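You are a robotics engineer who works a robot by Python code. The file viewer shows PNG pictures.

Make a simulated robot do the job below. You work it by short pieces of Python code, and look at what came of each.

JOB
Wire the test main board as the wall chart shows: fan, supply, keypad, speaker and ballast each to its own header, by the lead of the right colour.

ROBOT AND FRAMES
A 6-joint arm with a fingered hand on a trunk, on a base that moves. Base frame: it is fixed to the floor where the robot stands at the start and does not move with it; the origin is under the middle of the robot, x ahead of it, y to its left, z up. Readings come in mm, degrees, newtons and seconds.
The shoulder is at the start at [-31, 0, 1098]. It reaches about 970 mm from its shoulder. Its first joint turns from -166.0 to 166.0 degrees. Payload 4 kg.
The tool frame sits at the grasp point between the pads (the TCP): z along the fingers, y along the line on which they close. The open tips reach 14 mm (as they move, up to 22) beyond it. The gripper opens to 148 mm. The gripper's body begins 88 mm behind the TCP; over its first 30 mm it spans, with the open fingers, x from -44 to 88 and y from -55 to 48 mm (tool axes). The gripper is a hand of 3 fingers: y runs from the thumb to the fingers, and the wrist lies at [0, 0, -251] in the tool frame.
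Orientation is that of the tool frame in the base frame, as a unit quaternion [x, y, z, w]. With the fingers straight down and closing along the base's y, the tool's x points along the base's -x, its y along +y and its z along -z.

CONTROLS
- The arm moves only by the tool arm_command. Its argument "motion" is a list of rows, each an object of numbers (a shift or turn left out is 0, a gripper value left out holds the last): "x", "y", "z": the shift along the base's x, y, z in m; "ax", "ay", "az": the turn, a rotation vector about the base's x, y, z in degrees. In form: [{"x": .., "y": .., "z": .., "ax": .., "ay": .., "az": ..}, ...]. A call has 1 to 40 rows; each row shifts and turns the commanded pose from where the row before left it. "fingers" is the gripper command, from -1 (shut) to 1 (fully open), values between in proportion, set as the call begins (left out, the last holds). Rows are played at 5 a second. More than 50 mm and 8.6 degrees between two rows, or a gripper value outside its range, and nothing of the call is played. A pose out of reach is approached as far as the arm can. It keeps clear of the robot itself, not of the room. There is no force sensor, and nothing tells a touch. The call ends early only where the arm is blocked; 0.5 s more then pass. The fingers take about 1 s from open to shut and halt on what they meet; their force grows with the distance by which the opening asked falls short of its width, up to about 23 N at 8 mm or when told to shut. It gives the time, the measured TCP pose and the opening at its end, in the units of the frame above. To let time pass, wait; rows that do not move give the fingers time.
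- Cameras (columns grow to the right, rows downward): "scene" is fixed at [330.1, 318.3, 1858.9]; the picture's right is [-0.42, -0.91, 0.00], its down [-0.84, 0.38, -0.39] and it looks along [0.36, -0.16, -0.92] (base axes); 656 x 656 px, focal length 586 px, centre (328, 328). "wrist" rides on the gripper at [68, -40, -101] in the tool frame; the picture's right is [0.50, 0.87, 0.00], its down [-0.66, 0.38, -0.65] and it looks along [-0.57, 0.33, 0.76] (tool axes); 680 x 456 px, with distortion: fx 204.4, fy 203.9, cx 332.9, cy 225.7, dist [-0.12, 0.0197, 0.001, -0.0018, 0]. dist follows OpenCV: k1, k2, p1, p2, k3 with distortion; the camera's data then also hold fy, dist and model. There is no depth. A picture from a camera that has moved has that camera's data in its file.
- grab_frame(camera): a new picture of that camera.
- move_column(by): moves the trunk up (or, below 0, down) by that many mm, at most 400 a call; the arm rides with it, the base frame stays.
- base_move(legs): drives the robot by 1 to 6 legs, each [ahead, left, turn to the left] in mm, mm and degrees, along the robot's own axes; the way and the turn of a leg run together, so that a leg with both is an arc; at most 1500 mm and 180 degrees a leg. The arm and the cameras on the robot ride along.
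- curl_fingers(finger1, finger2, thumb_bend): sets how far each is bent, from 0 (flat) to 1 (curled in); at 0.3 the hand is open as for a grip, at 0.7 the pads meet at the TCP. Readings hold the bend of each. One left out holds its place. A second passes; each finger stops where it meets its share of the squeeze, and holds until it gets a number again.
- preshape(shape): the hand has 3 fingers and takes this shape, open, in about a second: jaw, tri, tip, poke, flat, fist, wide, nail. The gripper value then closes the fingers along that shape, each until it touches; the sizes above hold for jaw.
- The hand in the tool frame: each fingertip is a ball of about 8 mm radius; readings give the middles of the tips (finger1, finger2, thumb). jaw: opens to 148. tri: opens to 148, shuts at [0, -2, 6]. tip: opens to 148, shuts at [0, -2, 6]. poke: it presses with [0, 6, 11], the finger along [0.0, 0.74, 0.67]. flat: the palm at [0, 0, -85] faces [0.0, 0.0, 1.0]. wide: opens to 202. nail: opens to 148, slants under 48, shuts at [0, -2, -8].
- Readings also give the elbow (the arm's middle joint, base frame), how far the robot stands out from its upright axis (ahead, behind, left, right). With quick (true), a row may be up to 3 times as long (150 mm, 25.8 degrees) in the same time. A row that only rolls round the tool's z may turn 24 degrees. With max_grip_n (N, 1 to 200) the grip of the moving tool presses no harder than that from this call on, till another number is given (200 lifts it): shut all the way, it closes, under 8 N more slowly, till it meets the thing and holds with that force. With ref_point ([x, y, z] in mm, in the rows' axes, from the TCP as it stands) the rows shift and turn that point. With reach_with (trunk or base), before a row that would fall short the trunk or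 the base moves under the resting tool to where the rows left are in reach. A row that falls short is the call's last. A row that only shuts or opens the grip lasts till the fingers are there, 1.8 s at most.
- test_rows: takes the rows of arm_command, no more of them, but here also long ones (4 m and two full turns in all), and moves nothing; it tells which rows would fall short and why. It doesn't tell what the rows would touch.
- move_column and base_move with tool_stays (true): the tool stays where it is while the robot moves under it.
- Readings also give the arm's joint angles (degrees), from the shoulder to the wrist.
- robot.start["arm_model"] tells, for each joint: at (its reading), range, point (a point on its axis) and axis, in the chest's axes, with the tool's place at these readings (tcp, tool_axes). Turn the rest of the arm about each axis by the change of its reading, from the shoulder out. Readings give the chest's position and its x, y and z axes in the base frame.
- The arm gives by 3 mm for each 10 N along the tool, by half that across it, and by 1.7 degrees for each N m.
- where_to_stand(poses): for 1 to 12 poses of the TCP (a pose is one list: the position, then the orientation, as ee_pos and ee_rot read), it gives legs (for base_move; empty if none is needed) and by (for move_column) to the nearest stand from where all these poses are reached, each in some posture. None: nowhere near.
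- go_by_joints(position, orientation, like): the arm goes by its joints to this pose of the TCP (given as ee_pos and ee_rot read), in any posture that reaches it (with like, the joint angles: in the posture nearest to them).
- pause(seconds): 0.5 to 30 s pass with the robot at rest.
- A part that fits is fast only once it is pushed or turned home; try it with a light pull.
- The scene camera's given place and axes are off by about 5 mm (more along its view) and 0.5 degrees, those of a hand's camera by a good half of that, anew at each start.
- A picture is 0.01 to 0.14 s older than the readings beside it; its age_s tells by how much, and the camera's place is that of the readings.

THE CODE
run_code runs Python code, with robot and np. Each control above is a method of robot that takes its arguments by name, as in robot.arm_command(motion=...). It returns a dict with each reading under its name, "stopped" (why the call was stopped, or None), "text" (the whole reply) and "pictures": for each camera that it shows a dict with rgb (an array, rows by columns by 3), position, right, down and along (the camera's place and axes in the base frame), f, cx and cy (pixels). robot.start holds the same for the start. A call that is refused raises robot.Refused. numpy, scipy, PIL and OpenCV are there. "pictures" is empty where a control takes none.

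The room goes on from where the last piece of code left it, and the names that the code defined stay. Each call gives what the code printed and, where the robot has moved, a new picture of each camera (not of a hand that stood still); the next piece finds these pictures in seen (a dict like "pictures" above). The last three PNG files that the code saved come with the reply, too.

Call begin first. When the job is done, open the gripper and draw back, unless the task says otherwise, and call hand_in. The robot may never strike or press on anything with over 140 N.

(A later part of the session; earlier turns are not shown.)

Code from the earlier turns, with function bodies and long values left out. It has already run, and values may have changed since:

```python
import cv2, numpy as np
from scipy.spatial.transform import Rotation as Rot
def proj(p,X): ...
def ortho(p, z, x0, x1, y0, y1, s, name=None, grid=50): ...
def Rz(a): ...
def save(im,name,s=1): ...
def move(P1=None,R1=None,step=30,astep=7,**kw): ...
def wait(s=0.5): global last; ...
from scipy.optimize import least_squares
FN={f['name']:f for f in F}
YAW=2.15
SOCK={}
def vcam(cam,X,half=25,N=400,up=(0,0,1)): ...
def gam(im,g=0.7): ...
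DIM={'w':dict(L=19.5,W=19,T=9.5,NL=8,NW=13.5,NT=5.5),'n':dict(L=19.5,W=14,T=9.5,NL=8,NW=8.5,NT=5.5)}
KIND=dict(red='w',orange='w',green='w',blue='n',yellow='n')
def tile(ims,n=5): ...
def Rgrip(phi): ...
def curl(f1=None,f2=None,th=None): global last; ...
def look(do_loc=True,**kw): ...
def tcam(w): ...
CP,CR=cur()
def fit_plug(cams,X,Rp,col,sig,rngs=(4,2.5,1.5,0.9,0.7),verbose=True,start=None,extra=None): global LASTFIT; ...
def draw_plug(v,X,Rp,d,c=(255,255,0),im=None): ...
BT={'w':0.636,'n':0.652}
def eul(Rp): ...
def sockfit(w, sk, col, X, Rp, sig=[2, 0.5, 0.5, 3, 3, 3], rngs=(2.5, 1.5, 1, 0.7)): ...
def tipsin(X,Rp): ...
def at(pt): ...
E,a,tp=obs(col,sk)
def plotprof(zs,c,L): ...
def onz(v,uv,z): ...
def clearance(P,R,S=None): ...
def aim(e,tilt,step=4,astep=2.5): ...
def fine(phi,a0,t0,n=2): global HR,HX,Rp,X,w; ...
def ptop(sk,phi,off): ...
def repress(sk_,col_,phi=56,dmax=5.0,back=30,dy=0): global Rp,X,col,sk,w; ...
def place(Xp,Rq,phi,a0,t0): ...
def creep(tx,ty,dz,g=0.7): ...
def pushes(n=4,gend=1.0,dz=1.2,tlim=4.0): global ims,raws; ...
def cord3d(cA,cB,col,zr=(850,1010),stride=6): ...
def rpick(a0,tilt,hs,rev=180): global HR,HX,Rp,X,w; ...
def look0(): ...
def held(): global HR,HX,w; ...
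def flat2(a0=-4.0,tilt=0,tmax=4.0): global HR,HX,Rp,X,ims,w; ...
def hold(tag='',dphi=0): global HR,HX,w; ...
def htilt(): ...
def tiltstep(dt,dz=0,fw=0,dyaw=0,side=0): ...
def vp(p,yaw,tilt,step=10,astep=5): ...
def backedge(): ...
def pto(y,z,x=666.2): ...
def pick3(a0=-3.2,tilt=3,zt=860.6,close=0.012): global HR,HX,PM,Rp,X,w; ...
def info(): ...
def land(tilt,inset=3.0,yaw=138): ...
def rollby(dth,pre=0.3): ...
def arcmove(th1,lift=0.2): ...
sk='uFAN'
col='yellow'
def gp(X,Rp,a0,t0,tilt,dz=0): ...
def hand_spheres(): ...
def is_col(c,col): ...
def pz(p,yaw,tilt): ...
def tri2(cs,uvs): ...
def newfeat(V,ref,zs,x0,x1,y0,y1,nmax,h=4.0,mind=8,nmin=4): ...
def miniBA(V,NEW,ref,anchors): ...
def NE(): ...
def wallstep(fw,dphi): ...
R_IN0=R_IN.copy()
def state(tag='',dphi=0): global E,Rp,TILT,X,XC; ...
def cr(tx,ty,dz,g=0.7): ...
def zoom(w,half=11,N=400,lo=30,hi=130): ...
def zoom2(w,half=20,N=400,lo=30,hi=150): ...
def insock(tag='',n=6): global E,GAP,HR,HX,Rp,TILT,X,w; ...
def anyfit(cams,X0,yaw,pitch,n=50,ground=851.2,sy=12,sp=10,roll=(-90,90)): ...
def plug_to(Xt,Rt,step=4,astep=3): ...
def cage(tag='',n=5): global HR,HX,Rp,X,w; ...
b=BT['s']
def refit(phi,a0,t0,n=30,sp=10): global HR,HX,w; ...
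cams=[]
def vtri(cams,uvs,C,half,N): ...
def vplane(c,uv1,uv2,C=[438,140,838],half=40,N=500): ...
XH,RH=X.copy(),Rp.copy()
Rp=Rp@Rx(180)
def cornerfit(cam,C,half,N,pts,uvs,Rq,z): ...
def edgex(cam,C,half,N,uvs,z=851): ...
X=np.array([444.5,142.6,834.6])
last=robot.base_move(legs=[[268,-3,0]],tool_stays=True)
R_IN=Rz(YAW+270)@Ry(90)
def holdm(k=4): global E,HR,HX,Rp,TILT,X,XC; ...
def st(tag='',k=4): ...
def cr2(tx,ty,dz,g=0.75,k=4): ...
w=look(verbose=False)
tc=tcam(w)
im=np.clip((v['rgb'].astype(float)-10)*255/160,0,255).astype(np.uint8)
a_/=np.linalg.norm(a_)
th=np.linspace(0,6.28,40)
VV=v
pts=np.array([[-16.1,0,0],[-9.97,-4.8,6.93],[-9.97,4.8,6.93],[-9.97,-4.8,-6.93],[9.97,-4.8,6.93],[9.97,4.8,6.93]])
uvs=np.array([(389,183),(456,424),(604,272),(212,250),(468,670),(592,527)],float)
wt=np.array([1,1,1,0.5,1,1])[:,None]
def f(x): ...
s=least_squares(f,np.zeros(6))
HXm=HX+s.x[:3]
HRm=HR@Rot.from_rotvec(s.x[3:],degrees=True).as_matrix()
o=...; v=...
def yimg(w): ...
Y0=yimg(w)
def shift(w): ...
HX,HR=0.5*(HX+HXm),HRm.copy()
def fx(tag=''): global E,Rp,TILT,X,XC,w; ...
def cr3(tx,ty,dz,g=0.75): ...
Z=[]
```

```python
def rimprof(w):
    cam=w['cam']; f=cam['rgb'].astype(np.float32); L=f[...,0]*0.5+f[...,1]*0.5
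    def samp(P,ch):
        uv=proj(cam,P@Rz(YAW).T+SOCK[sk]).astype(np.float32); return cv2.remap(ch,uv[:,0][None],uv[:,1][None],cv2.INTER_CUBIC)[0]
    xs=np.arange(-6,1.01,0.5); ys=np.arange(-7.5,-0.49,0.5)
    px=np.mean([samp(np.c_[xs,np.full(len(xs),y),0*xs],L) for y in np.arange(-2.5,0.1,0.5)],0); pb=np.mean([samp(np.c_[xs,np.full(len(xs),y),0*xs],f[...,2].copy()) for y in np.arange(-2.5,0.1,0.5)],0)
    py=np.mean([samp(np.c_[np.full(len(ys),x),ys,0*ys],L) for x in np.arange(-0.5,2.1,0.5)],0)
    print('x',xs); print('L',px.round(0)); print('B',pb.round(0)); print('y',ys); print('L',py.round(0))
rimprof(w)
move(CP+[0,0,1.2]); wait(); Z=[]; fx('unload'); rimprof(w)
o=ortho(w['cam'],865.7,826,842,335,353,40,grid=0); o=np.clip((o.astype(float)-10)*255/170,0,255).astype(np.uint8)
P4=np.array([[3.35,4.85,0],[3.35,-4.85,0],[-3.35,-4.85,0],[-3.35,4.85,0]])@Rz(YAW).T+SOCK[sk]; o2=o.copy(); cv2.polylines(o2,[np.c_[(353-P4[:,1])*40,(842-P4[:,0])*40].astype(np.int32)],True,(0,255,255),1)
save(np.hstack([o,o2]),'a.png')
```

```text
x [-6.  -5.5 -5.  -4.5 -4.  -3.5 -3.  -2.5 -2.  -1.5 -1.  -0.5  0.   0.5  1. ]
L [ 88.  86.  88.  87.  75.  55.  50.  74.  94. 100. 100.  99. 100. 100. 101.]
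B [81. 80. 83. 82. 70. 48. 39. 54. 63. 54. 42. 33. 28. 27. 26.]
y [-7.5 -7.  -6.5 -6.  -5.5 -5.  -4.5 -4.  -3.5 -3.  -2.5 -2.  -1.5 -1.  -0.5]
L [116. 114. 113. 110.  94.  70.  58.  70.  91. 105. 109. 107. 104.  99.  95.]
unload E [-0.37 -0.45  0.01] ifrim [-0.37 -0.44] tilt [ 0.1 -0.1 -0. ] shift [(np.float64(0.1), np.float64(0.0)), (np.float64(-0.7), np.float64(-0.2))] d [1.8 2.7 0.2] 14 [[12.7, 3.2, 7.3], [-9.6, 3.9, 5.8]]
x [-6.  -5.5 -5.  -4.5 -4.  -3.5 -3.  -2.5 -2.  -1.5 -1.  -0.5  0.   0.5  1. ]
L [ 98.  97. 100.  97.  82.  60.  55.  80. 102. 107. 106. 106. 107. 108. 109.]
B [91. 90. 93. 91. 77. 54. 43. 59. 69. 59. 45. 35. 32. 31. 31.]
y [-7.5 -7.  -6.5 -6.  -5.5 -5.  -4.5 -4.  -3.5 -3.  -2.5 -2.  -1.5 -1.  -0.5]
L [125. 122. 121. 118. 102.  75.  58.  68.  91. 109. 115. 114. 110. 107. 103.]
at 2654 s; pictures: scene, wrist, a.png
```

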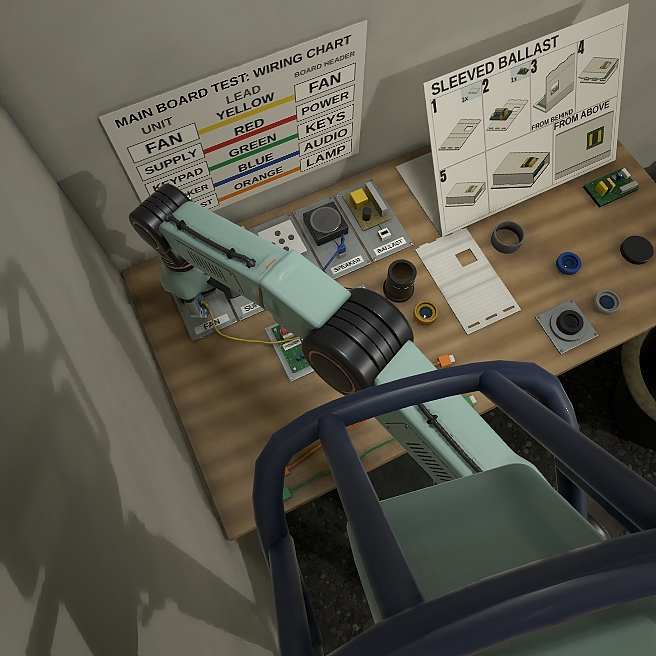

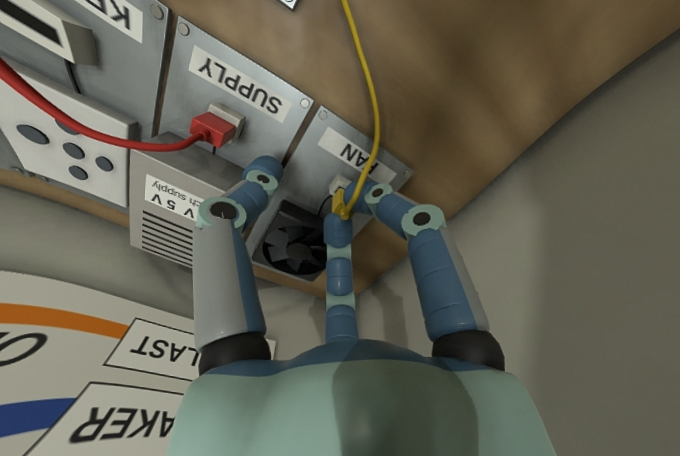

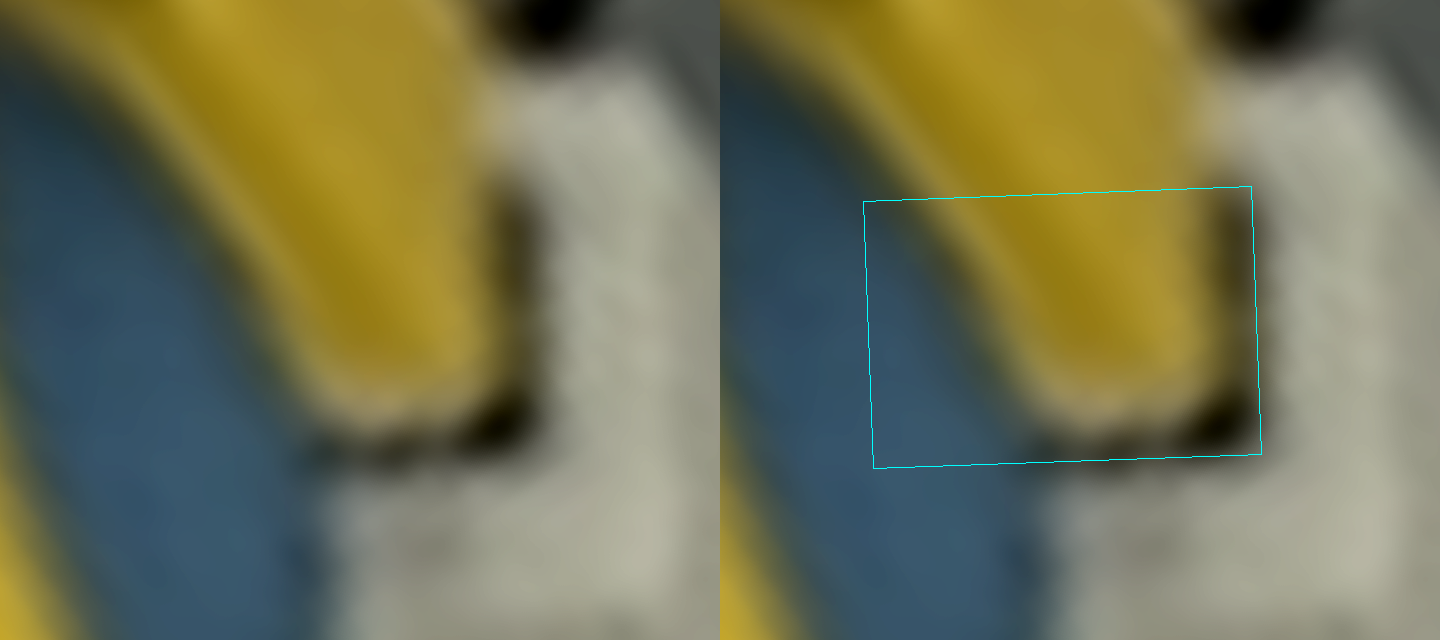

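```python
def gaps(w):
    cam=w['cam']; f=cam['rgb'].astype(np.float32); L=f[...,0]*0.5+f[...,1]*0.5
    def samp(P,ch):
        uv=proj(cam,P@Rz(YAW).T+SOCK[sk]).astype(np.float32); return cv2.remap(ch,uv[:,0][None],uv[:,1][None],cv2.INTER_CUBIC)[0]
    xs=np.arange(-5,-0.4,0.25); ys=np.arange(-6.5,-1.4,0.25)
    px=np.mean([samp(np.c_[xs,np.full(len(xs),y),0*xs],L) for y in np.arange(-2.5,0.1,0.5)],0); py=np.mean([samp(np.c_[np.full(len(ys),x),ys,0*ys],L) for x in np.arange(-0.5,2.1,0.5)],0)
    g=lambda p:np.clip(np.linspace(p[:2].mean(),p[-2:].mean(),len(p))-p,0,None).sum()*0.25/(0.5*(p[:2].mean()+p[-2:].mean())-15)
    return round(float(g(px)),2),round(float(g(py)),2)
def fx(tag=''):
    global w,E,TILT,XC,X,Rp,SH
    w=look(verbose=False,skip=('s'+sk,)); X,Rp=at(HX),w['TR']@HR; N=X+Rp[:,0]*17.68; E=Rz(-YAW)@(N-SOCK[sk]); TILT=Rot.from_matrix(Rp@R_IN.T).as_rotvec(degrees=True)
    r=N-w['cam']['position']; XC=Rz(-YAW)@(N+r*(SOCK[sk][2]-N[2])/r[2]-SOCK[sk]); SH=np.array(shift(w))
    print(tag,'E',E.round(2),'ifrim',XC[:2].round(2),'shift',SH.ravel().round(1),'gaps',gaps(w),'d',w['d'][:3].round(1),w['nf'],last['fingertips'][:2]); Z.append(zoom(w,12,400))
Z=[]
move(CP+[0,0,1.8]); wait(); fx('up')
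cr3(-0.9,-0.5,0); cr3(-0.9,-0.5,-0.8); cr3(-0.9,-0.5,-0.9)
save(tile(Z,4),'a.png')
```

```text
up E [-0.44 -0.46  1.45] ifrim [0.18 0.08] shift [ 0.   0.1 -0.4 -0.1] gaps (1.15, 1.1) d [ 1.7  2.7 -0.1] 16 [[12.7, 3.2, 7.3], [-9.6, 3.9, 5.8]]
cr E [-0.48 -0.41  1.47] ifrim [0.15 0.14] shift [ 0.   0.1 -0.4  0. ] gaps (1.14, 1.13) d [ 2.   2.8 -0.1] 14 [[12.7, 3.2, 7.3], [-9.6, 3.9, 5.8]]
cr E [-0.72 -0.83  0.8 ] ifrim [-0.38 -0.53] shift [ 0.   0.1 -0.2 -0.4] gaps (0.91, 0.66) d [2.1 2.4 0. ] 16 [[12.7, 3.2, 7.3], [-9.6, 3.9, 5.8]]
cr E [-0.77 -0.78 -0.1 ] ifrim [-0.81 -0.81] shift [ 0.   0.  -0.1 -0.5] gaps (0.78, 0.42) d [2.2 2.2 0. ] 15 [[12.7, 3.2, 7.3], [-9.6, 3.9, 5.8]]
at 2657 s; pictures: scene, wrist, a.png
```

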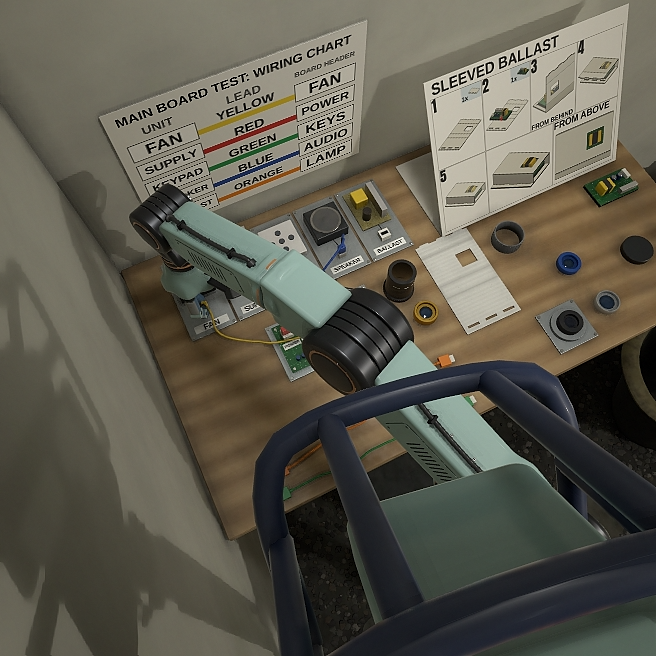

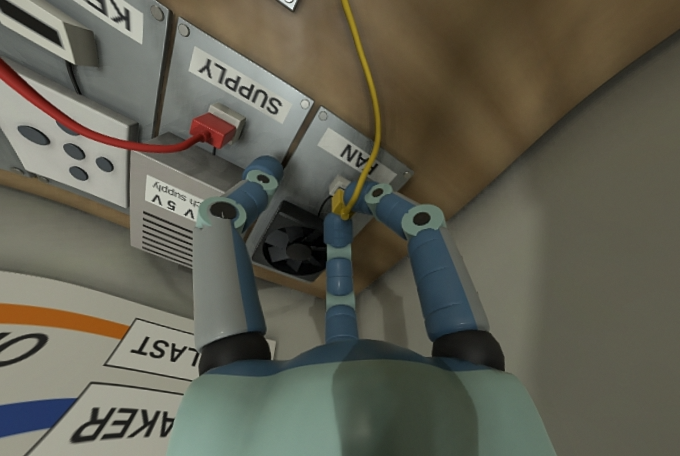

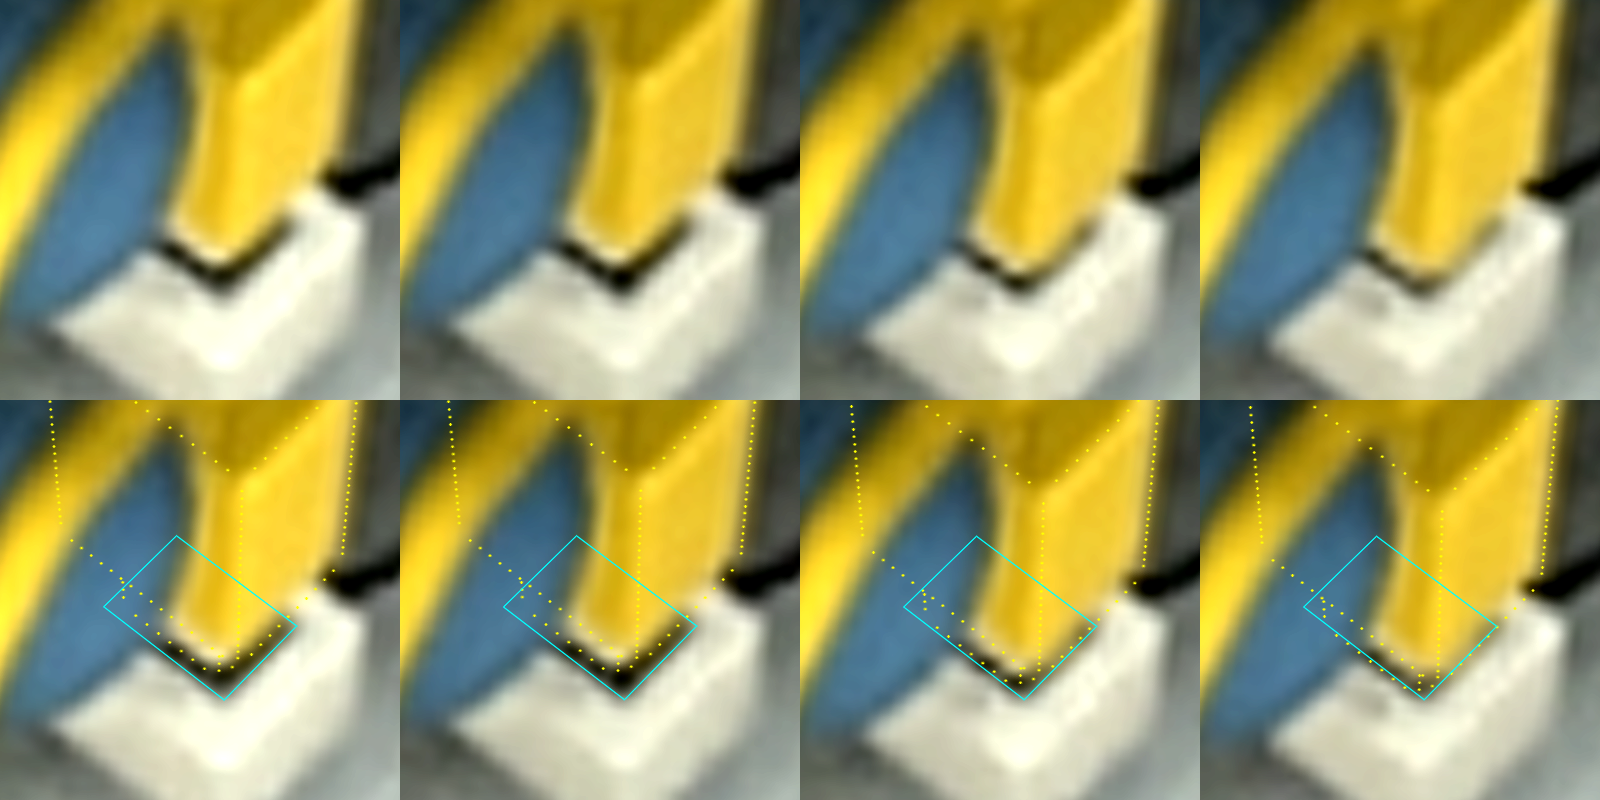

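```python
Z=[]
for i in range(4):
    cr3(-0.5,-0.55,-1.0,g=0.6)
    if np.abs(SH[0]).max()>1.2 or np.abs(SH[1]).max()>2: break
save(tile(Z,4),'a.png')
```

```text
cr E [-0.86 -0.74 -1.05] ifrim [-1.31 -1.14] shift [-0.1 -0.1 -0.1 -0.6] gaps (0.81, 0.29) d [2.  2.1 0.1] 14 [[12.7, 3.2, 7.3], [-7.6, 2.8, 6.3]]
cr E [-0.86 -0.74 -1.07] ifrim [-1.31 -1.14] shift [-0.1 -0.1 -0.1 -0.6] gaps (0.8, 0.28) d [1.7 2.  1.1] 14 [[12.7, 3.2, 7.3], [-7.6, 2.8, 6.3]]
cr E [-0.96 -0.69 -1.6 ] ifrim [-1.64 -1.29] shift [-0.1 -0.2  0.  -0.7] gaps (0.76, 0.26) d [1.4 1.9 1.5] 14 [[12.7, 3.2, 7.3], [-8.1, 3.2, 4.3]]
cr E [-1.1  -0.64 -2.26] ifrim [-2.06 -1.48] shift [-0.2 -0.3  0.  -0.8] gaps (0.77, 0.22) d [1.  1.9 1.9] 15 [[12.7, 3.2, 7.3], [-8.1, 3.2, 4.3]]
at 2661 s; pictures: scene, wrist, a.png
```

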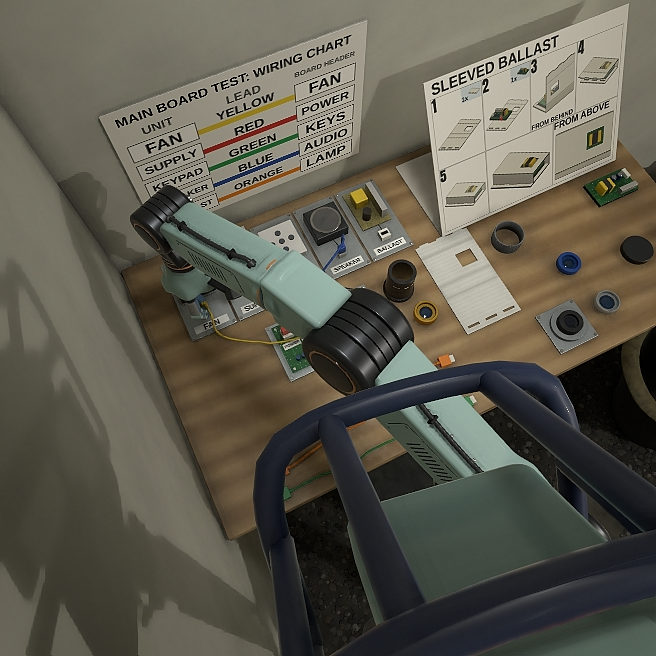

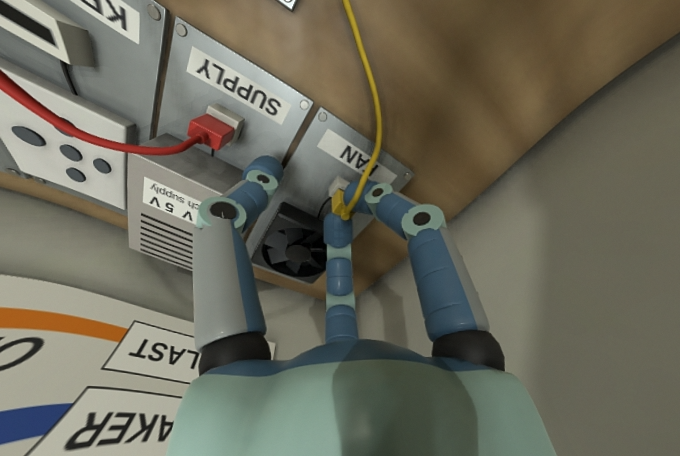

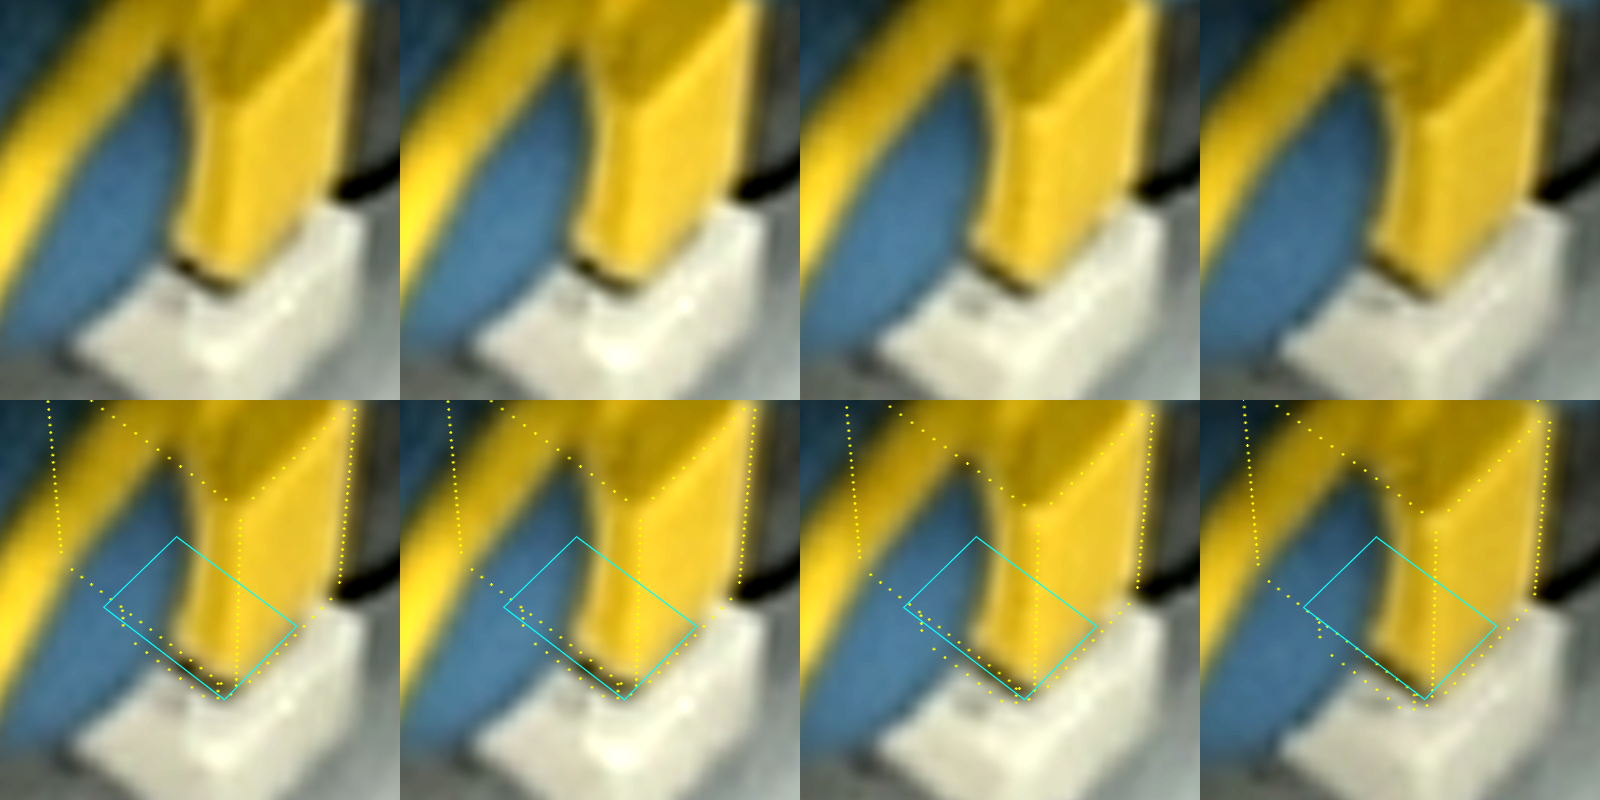

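```python
Z=[]
for i in range(4):
    cr3(-0.6,-0.55,-1.1,g=0.5)
    if np.abs(SH[0]).max()>1.5 or np.abs(SH[1]).max()>2.2: break
save(tile(Z,4),'a.png')
```

```text
cr E [-0.88  0.3  -2.62] ifrim [-2.   -0.67] shift [-0.2 -0.4  0.4 -0.5] gaps (0.79, 0.3) d [1.  2.8 2.6] 14 [[12.7, 3.2, 7.3], [-8.1, 3.2, 4.3]]
cr E [-1.12  0.36 -3.63] ifrim [-2.67 -0.99] shift [-0.2 -0.4  0.6 -0.7] gaps (0.24, 0.16) d [0.5 3.2 2.7] 14 [[12.7, 3.2, 7.3], [-8.5, 1.7, 4.9]]
cr E [-0.86  0.15 -4.57] ifrim [-2.8  -1.55] shift [-0.1 -0.6  0.4 -0.7] gaps (0.16, 0.09) d [0.6 3.5 2.9] 14 [[12.7, 3.2, 7.3], [-8.5, 1.7, 4.9]]
off by [-0.2  2.5  4.6  0.2 -0.4 -0.1]
cr E [-0.84  0.13 -4.92] ifrim [-2.95 -1.71] shift [-0.1 -0.9  0.2 -1. ] gaps (0.16, 0.08) d [0.4 3.8 3.6] 15 [[12.8, 3.5, 6.9], [-8.5, 1.7, 4.9]]
at 2665 s; pictures: scene, wrist, a.png
```

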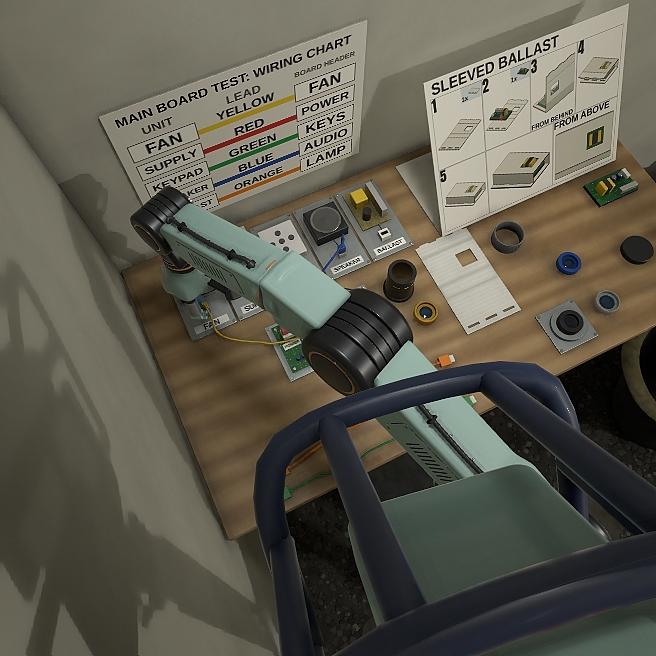

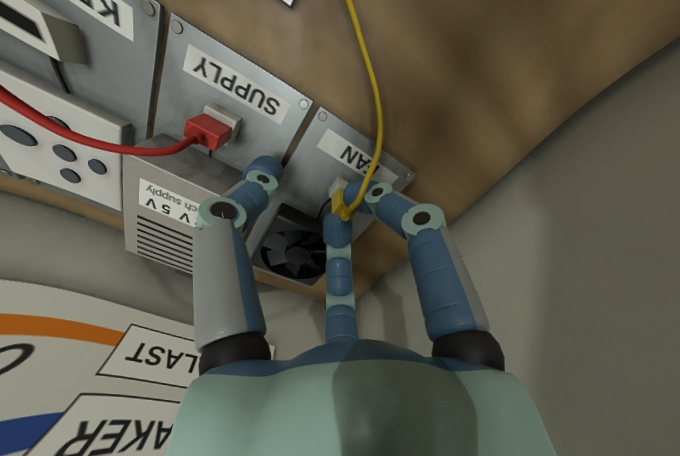

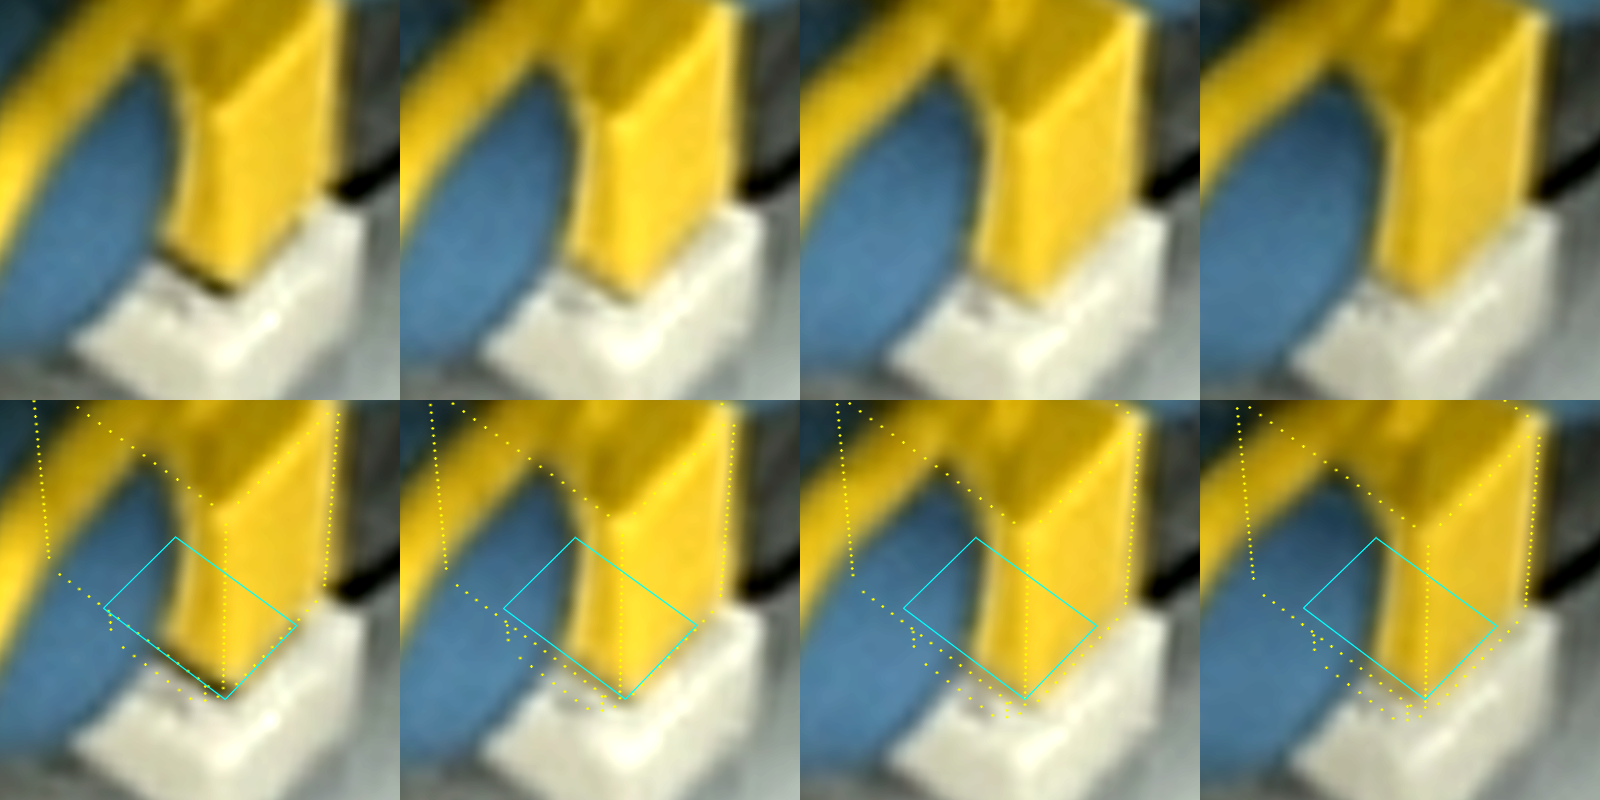

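```python
Z=[]
for i in range(2):
    cr3(-0.6,-0.2,-1.1,g=0.5)
    if np.abs(SH[0]).max()>2.2: break
X,Rp,gap,a=sockfit(w,sk,col,SOCK[sk]+[0,0,13.5],R_IN,sig=[3,1,1,3,3,3]); print('gap',gap,a,LASTFIT['inl'],tipsin(X,Rp)); Z.append(zoom2(w,16))
save(tile(Z,3),'a.png')
```

```text
off by [-0.3 -0.2  5.4  0.2 -0.4 -0.1]
cr E [-0.3  -1.3  -5.75] ifrim [-2.75 -3.45] shift [ 0.  -0.7 -0.2 -1.4] gaps (0.33, 0.05) d [0.9 2.5 3.9] 14 [[12.8, 3.5, 6.9], [-8.5, 1.7, 4.9]]
off by [-0.4 -0.7  6.   0.2 -0.4 -0.1]
cr E [-0.53 -1.22 -6.32] ifrim [-3.23 -3.58] shift [-0.1 -1.   0.  -1.8] gaps (0.32, 0.13) d [0.8 2.  4.4] 15 [[12.8, 3.5, 6.9], [-8.5, 1.7, 4.9]]
gap 1.5479071582471526 [ 1.85 -0.02 -1.04] 44 [[-8.0, -12.1, -0.0], [-8.9, 9.3, 0.2]]
at 2667 s; pictures: scene, wrist, a.png
```

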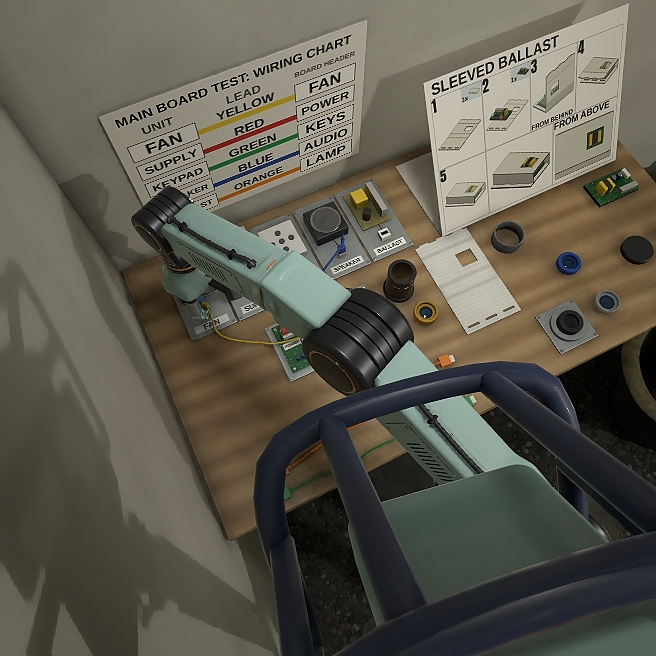

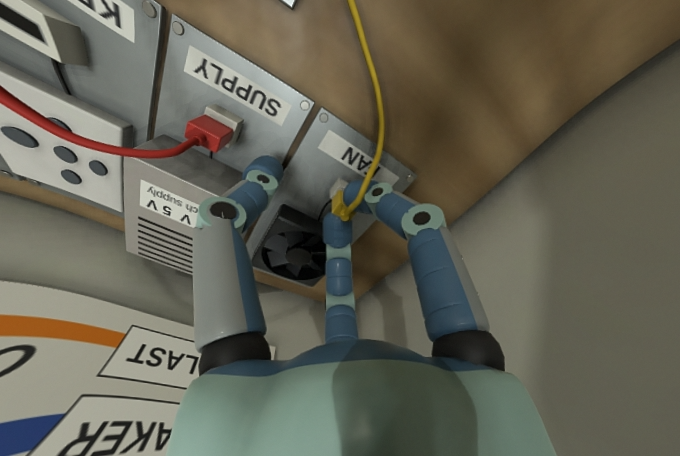

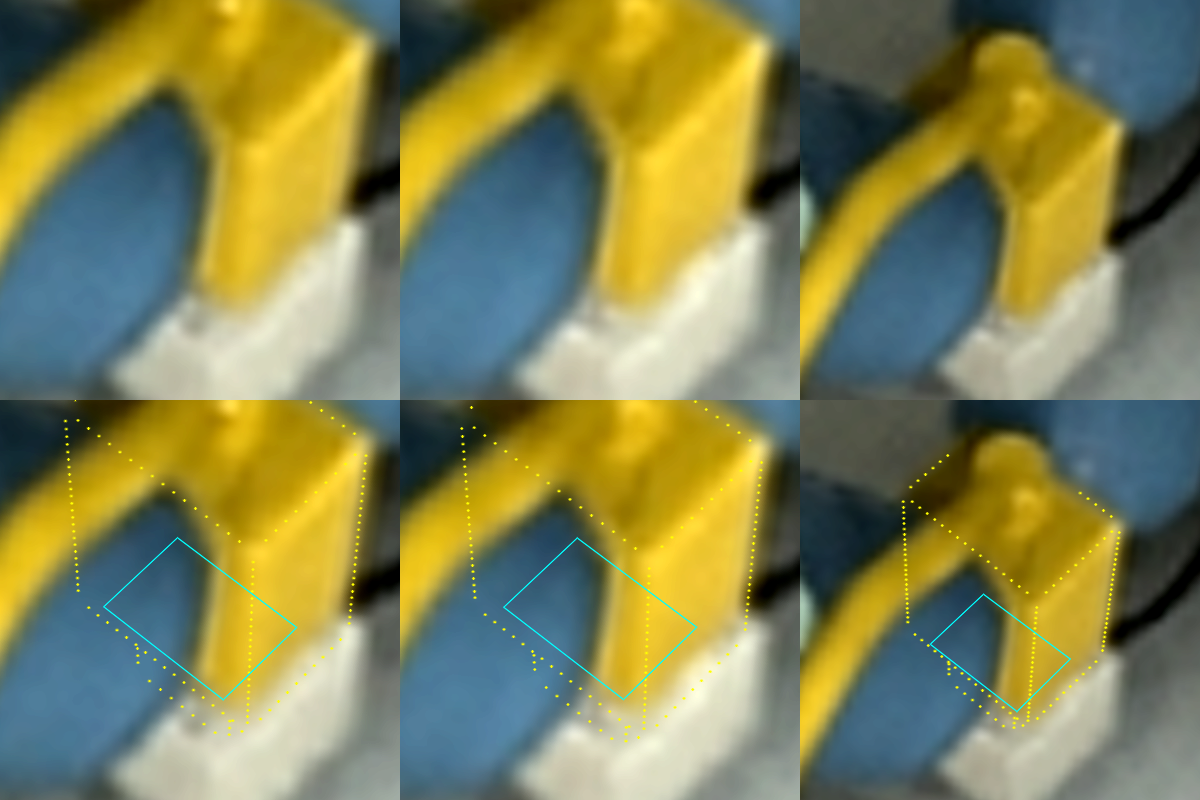

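```python
Z=[]; ZZ=[]
for i in range(3):
    move(CP+[0,0.2,-1.1]); wait(); fx('p')
    X,Rp,gap,a=sockfit(w,sk,col,X if i else SOCK[sk]+[0,0,11.3],R_IN,sig=[3,1,1,3,3,3]) if False else sockfit(w,sk,col,SOCK[sk]+[0,0,10.8],R_IN,sig=[3,1,1,3,3,3]); print('   gap %.2f'%gap,a.round(1),LASTFIT['inl'],tipsin(X,Rp)); ZZ.append(zoom2(w,16))
    if np.abs(SH[0]).max()>2.6 or gap<-0.2: break
save(tile(ZZ,3),'a.png')
```

```text
off by [-1.2 -0.6  6.9  0.2 -0.4 -0.1]
p E [-0.72 -1.15 -6.77] ifrim [-3.61 -3.67] shift [-0.1 -1.2  0.  -1.8] gaps (0.24, 0.1) d [0.7 1.9 5.1] 14 [[12.8, 3.5, 6.9], [-8.5, 1.7, 4.9]]
   gap 1.04 [ 1.6  0.5 -2. ] 40 [[-7.9, -12.5, 0.3], [-9.1, 8.9, 0.1]]
p E [-0.86 -0.38 -9.81] ifrim [-5.06 -4.05] shift [-0.3 -1.4  0.1 -1.5] gaps (0.16, 0.0) d [0.4 2.5 3.1] 14 [[12.8, 3.5, 6.9], [-8.5, 1.7, 4.9]]
   gap -1.27 [-0.1 -1.6 -0.2] 34 [[-7.6, -11.8, -0.1], [-8.0, 9.6, 0.4]]
at 2668 s; pictures: scene, wrist, a.png
```

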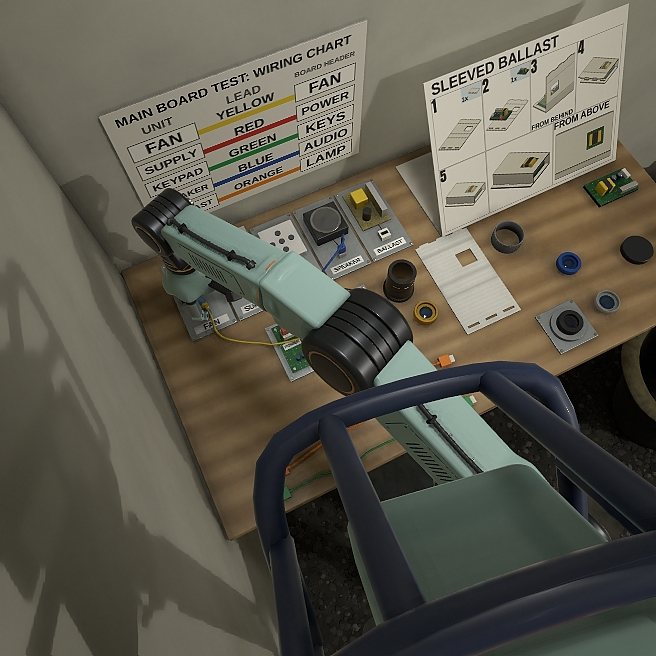

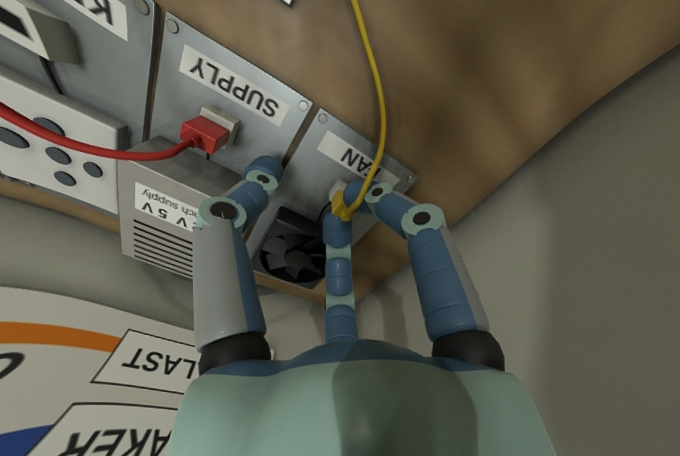

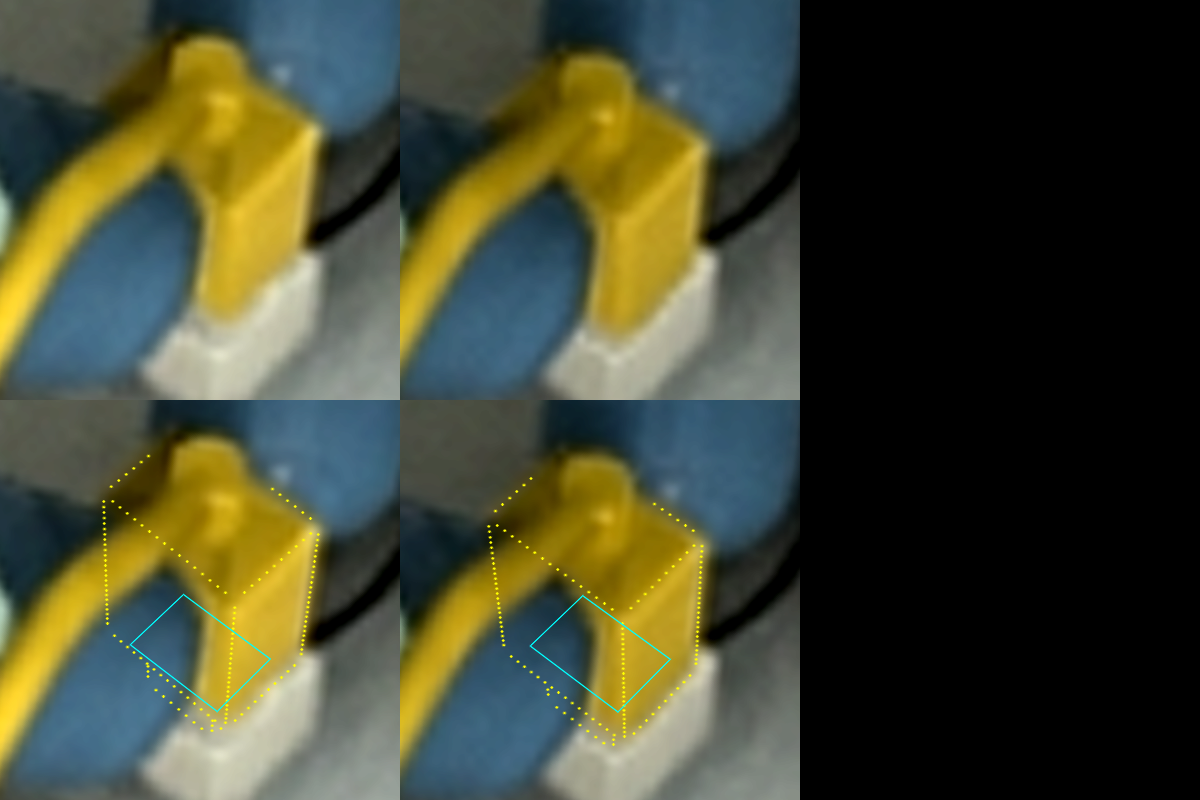

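```python
Z=[]; ZZ=[]
def chk(tag):
    global X,Rp
    wait(); fx(tag); X,Rp,gap,a=sockfit(w,sk,col,SOCK[sk]+[0,0,9.3],R_IN,sig=[3,1,1,3,3,3]); print('   gap %.2f'%gap,a.round(1),LASTFIT['inl']); ZZ.append(zoom2(w,16))
move(CP+[0,0,-1.2]); chk('push')
move(CP+[0,0,4.5],step=1.5); chk('unload')
move(CP+[0,0,1.3]); chk('pull')
move(CP+[0,0,-1.3]); curl(b-0.012,b-0.012); curl(0.62,0.62); chk('open')
save(tile(ZZ,4),'a.png')
```

```text
off by [-0.3  1.3  3.8  0.2 -0.4 -0.1]
push E [-0.45 -0.5  -9.93] ifrim [-4.7  -4.22] shift [-0.2 -1.4  0.  -1.5] gaps (0.35, 0.01) d [0.8 2.4 4.2] 13 [[12.8, 3.5, 6.9], [-8.5, 1.7, 4.9]]
   gap -1.15 [ 0.2 -0.7 -1.1] 36
code14:8: RuntimeWarning: overflow encountered in cast
  uv=proj(cam,Pp).astype(np.float32); uv[cc<0.45]=-50
unload E [-0.84  0.48 -7.93] ifrim [-4.22 -2.49] shift [-0.2 -0.7  0.4 -0.7] gaps (0.03, 0.15) d [0.5 3.3 1.7] 13 [[12.8, 3.5, 6.9], [-8.5, 1.7, 4.9]]
   gap -0.00 [-1.6 -1.8 -3. ] 49
pull E [-0.88  0.4  -7.76] ifrim [-4.19 -2.51] shift [-0.2 -0.7  0.3 -0.7] gaps (0.04, 0.2) d [0.4 3.3 0.6] 14 [[12.8, 3.5, 6.9], [-8.5, 1.7, 4.9]]
   gap 0.14 [-1.5 -2.  -2.6] 43
open E [-0.01 -0.07 -8.74] ifrim [-3.72 -3.36] shift [-1.1 -1.9 -0.7 -1.1] gaps (0.0, 0.3) d [1.3 2.8 0.9] 14 [[19.5, 10.1, 6.2], [-20.0, 10.7, 6.2]]
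   gap 0.23 [-2.9 -0.7 -0.1] 53
at 2674 s; pictures: scene, wrist, a.png
```

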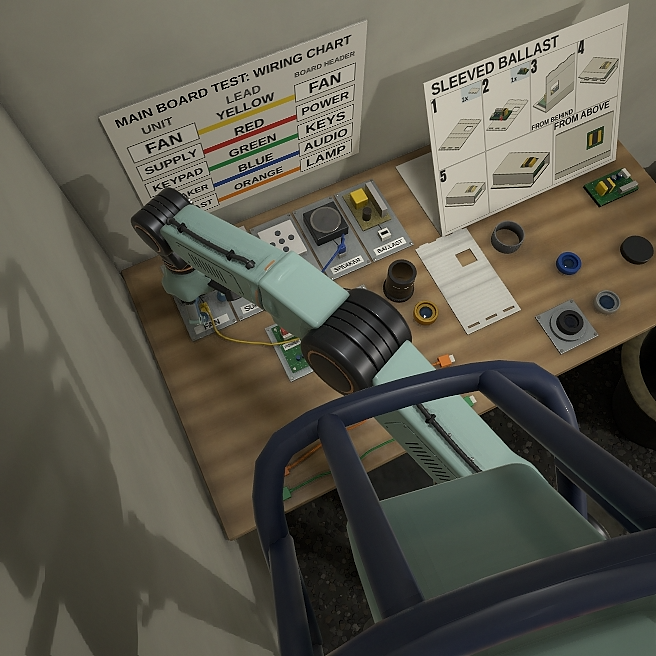

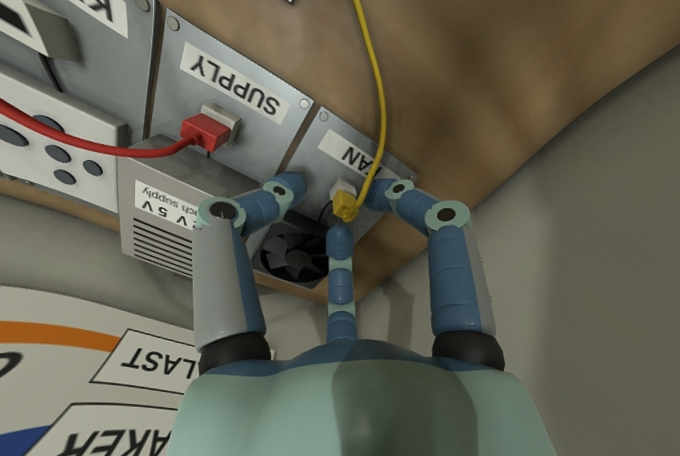

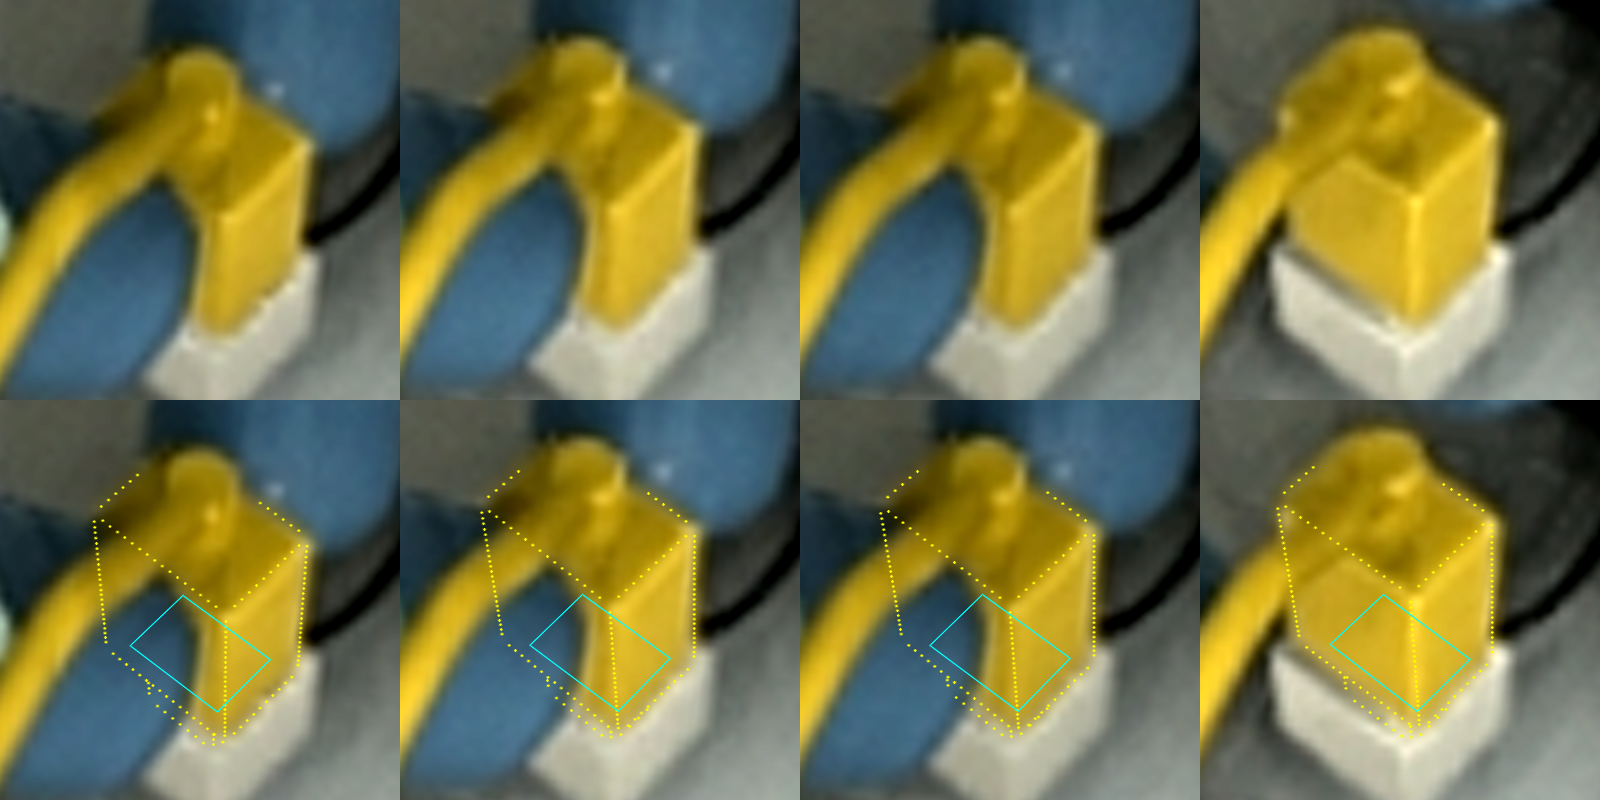

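```python
print(last['fingertips']); FN['suFAN']['off']=True
curl(0.6,0.6,0.58); move(CP+[0,6,3],step=3); wait(); A=robot.grab_frame(camera='wrist')['pictures']['wrist']['rgb']
move(CP+[0,2,25],step=5); wait(); B=robot.grab_frame(camera='wrist')['pictures']['wrist']['rgb']
move(CP+[0,0,45],step=8); wait(); w=look()
save(np.hstack([A,B]),'a.png')
KIND['yellow']='n'; R_IN=R_IN0.copy(); b=BT['n']; print(last['fingertips'])
```

```text
[[19.5, 10.1, 6.2], [-20.0, 10.7, 6.2], [0.1, -33.9, 5.8]]
loc [ 0.14  3.51  2.08 -0.09  0.02  0.11] inl 13 / 14 med 0.20
[[23.4, 13.2, 5.3], [-22.6, 12.8, 6.3], [0.5, -31.9, 6.3]]
at 2681 s; pictures: scene, wrist, a.png
```

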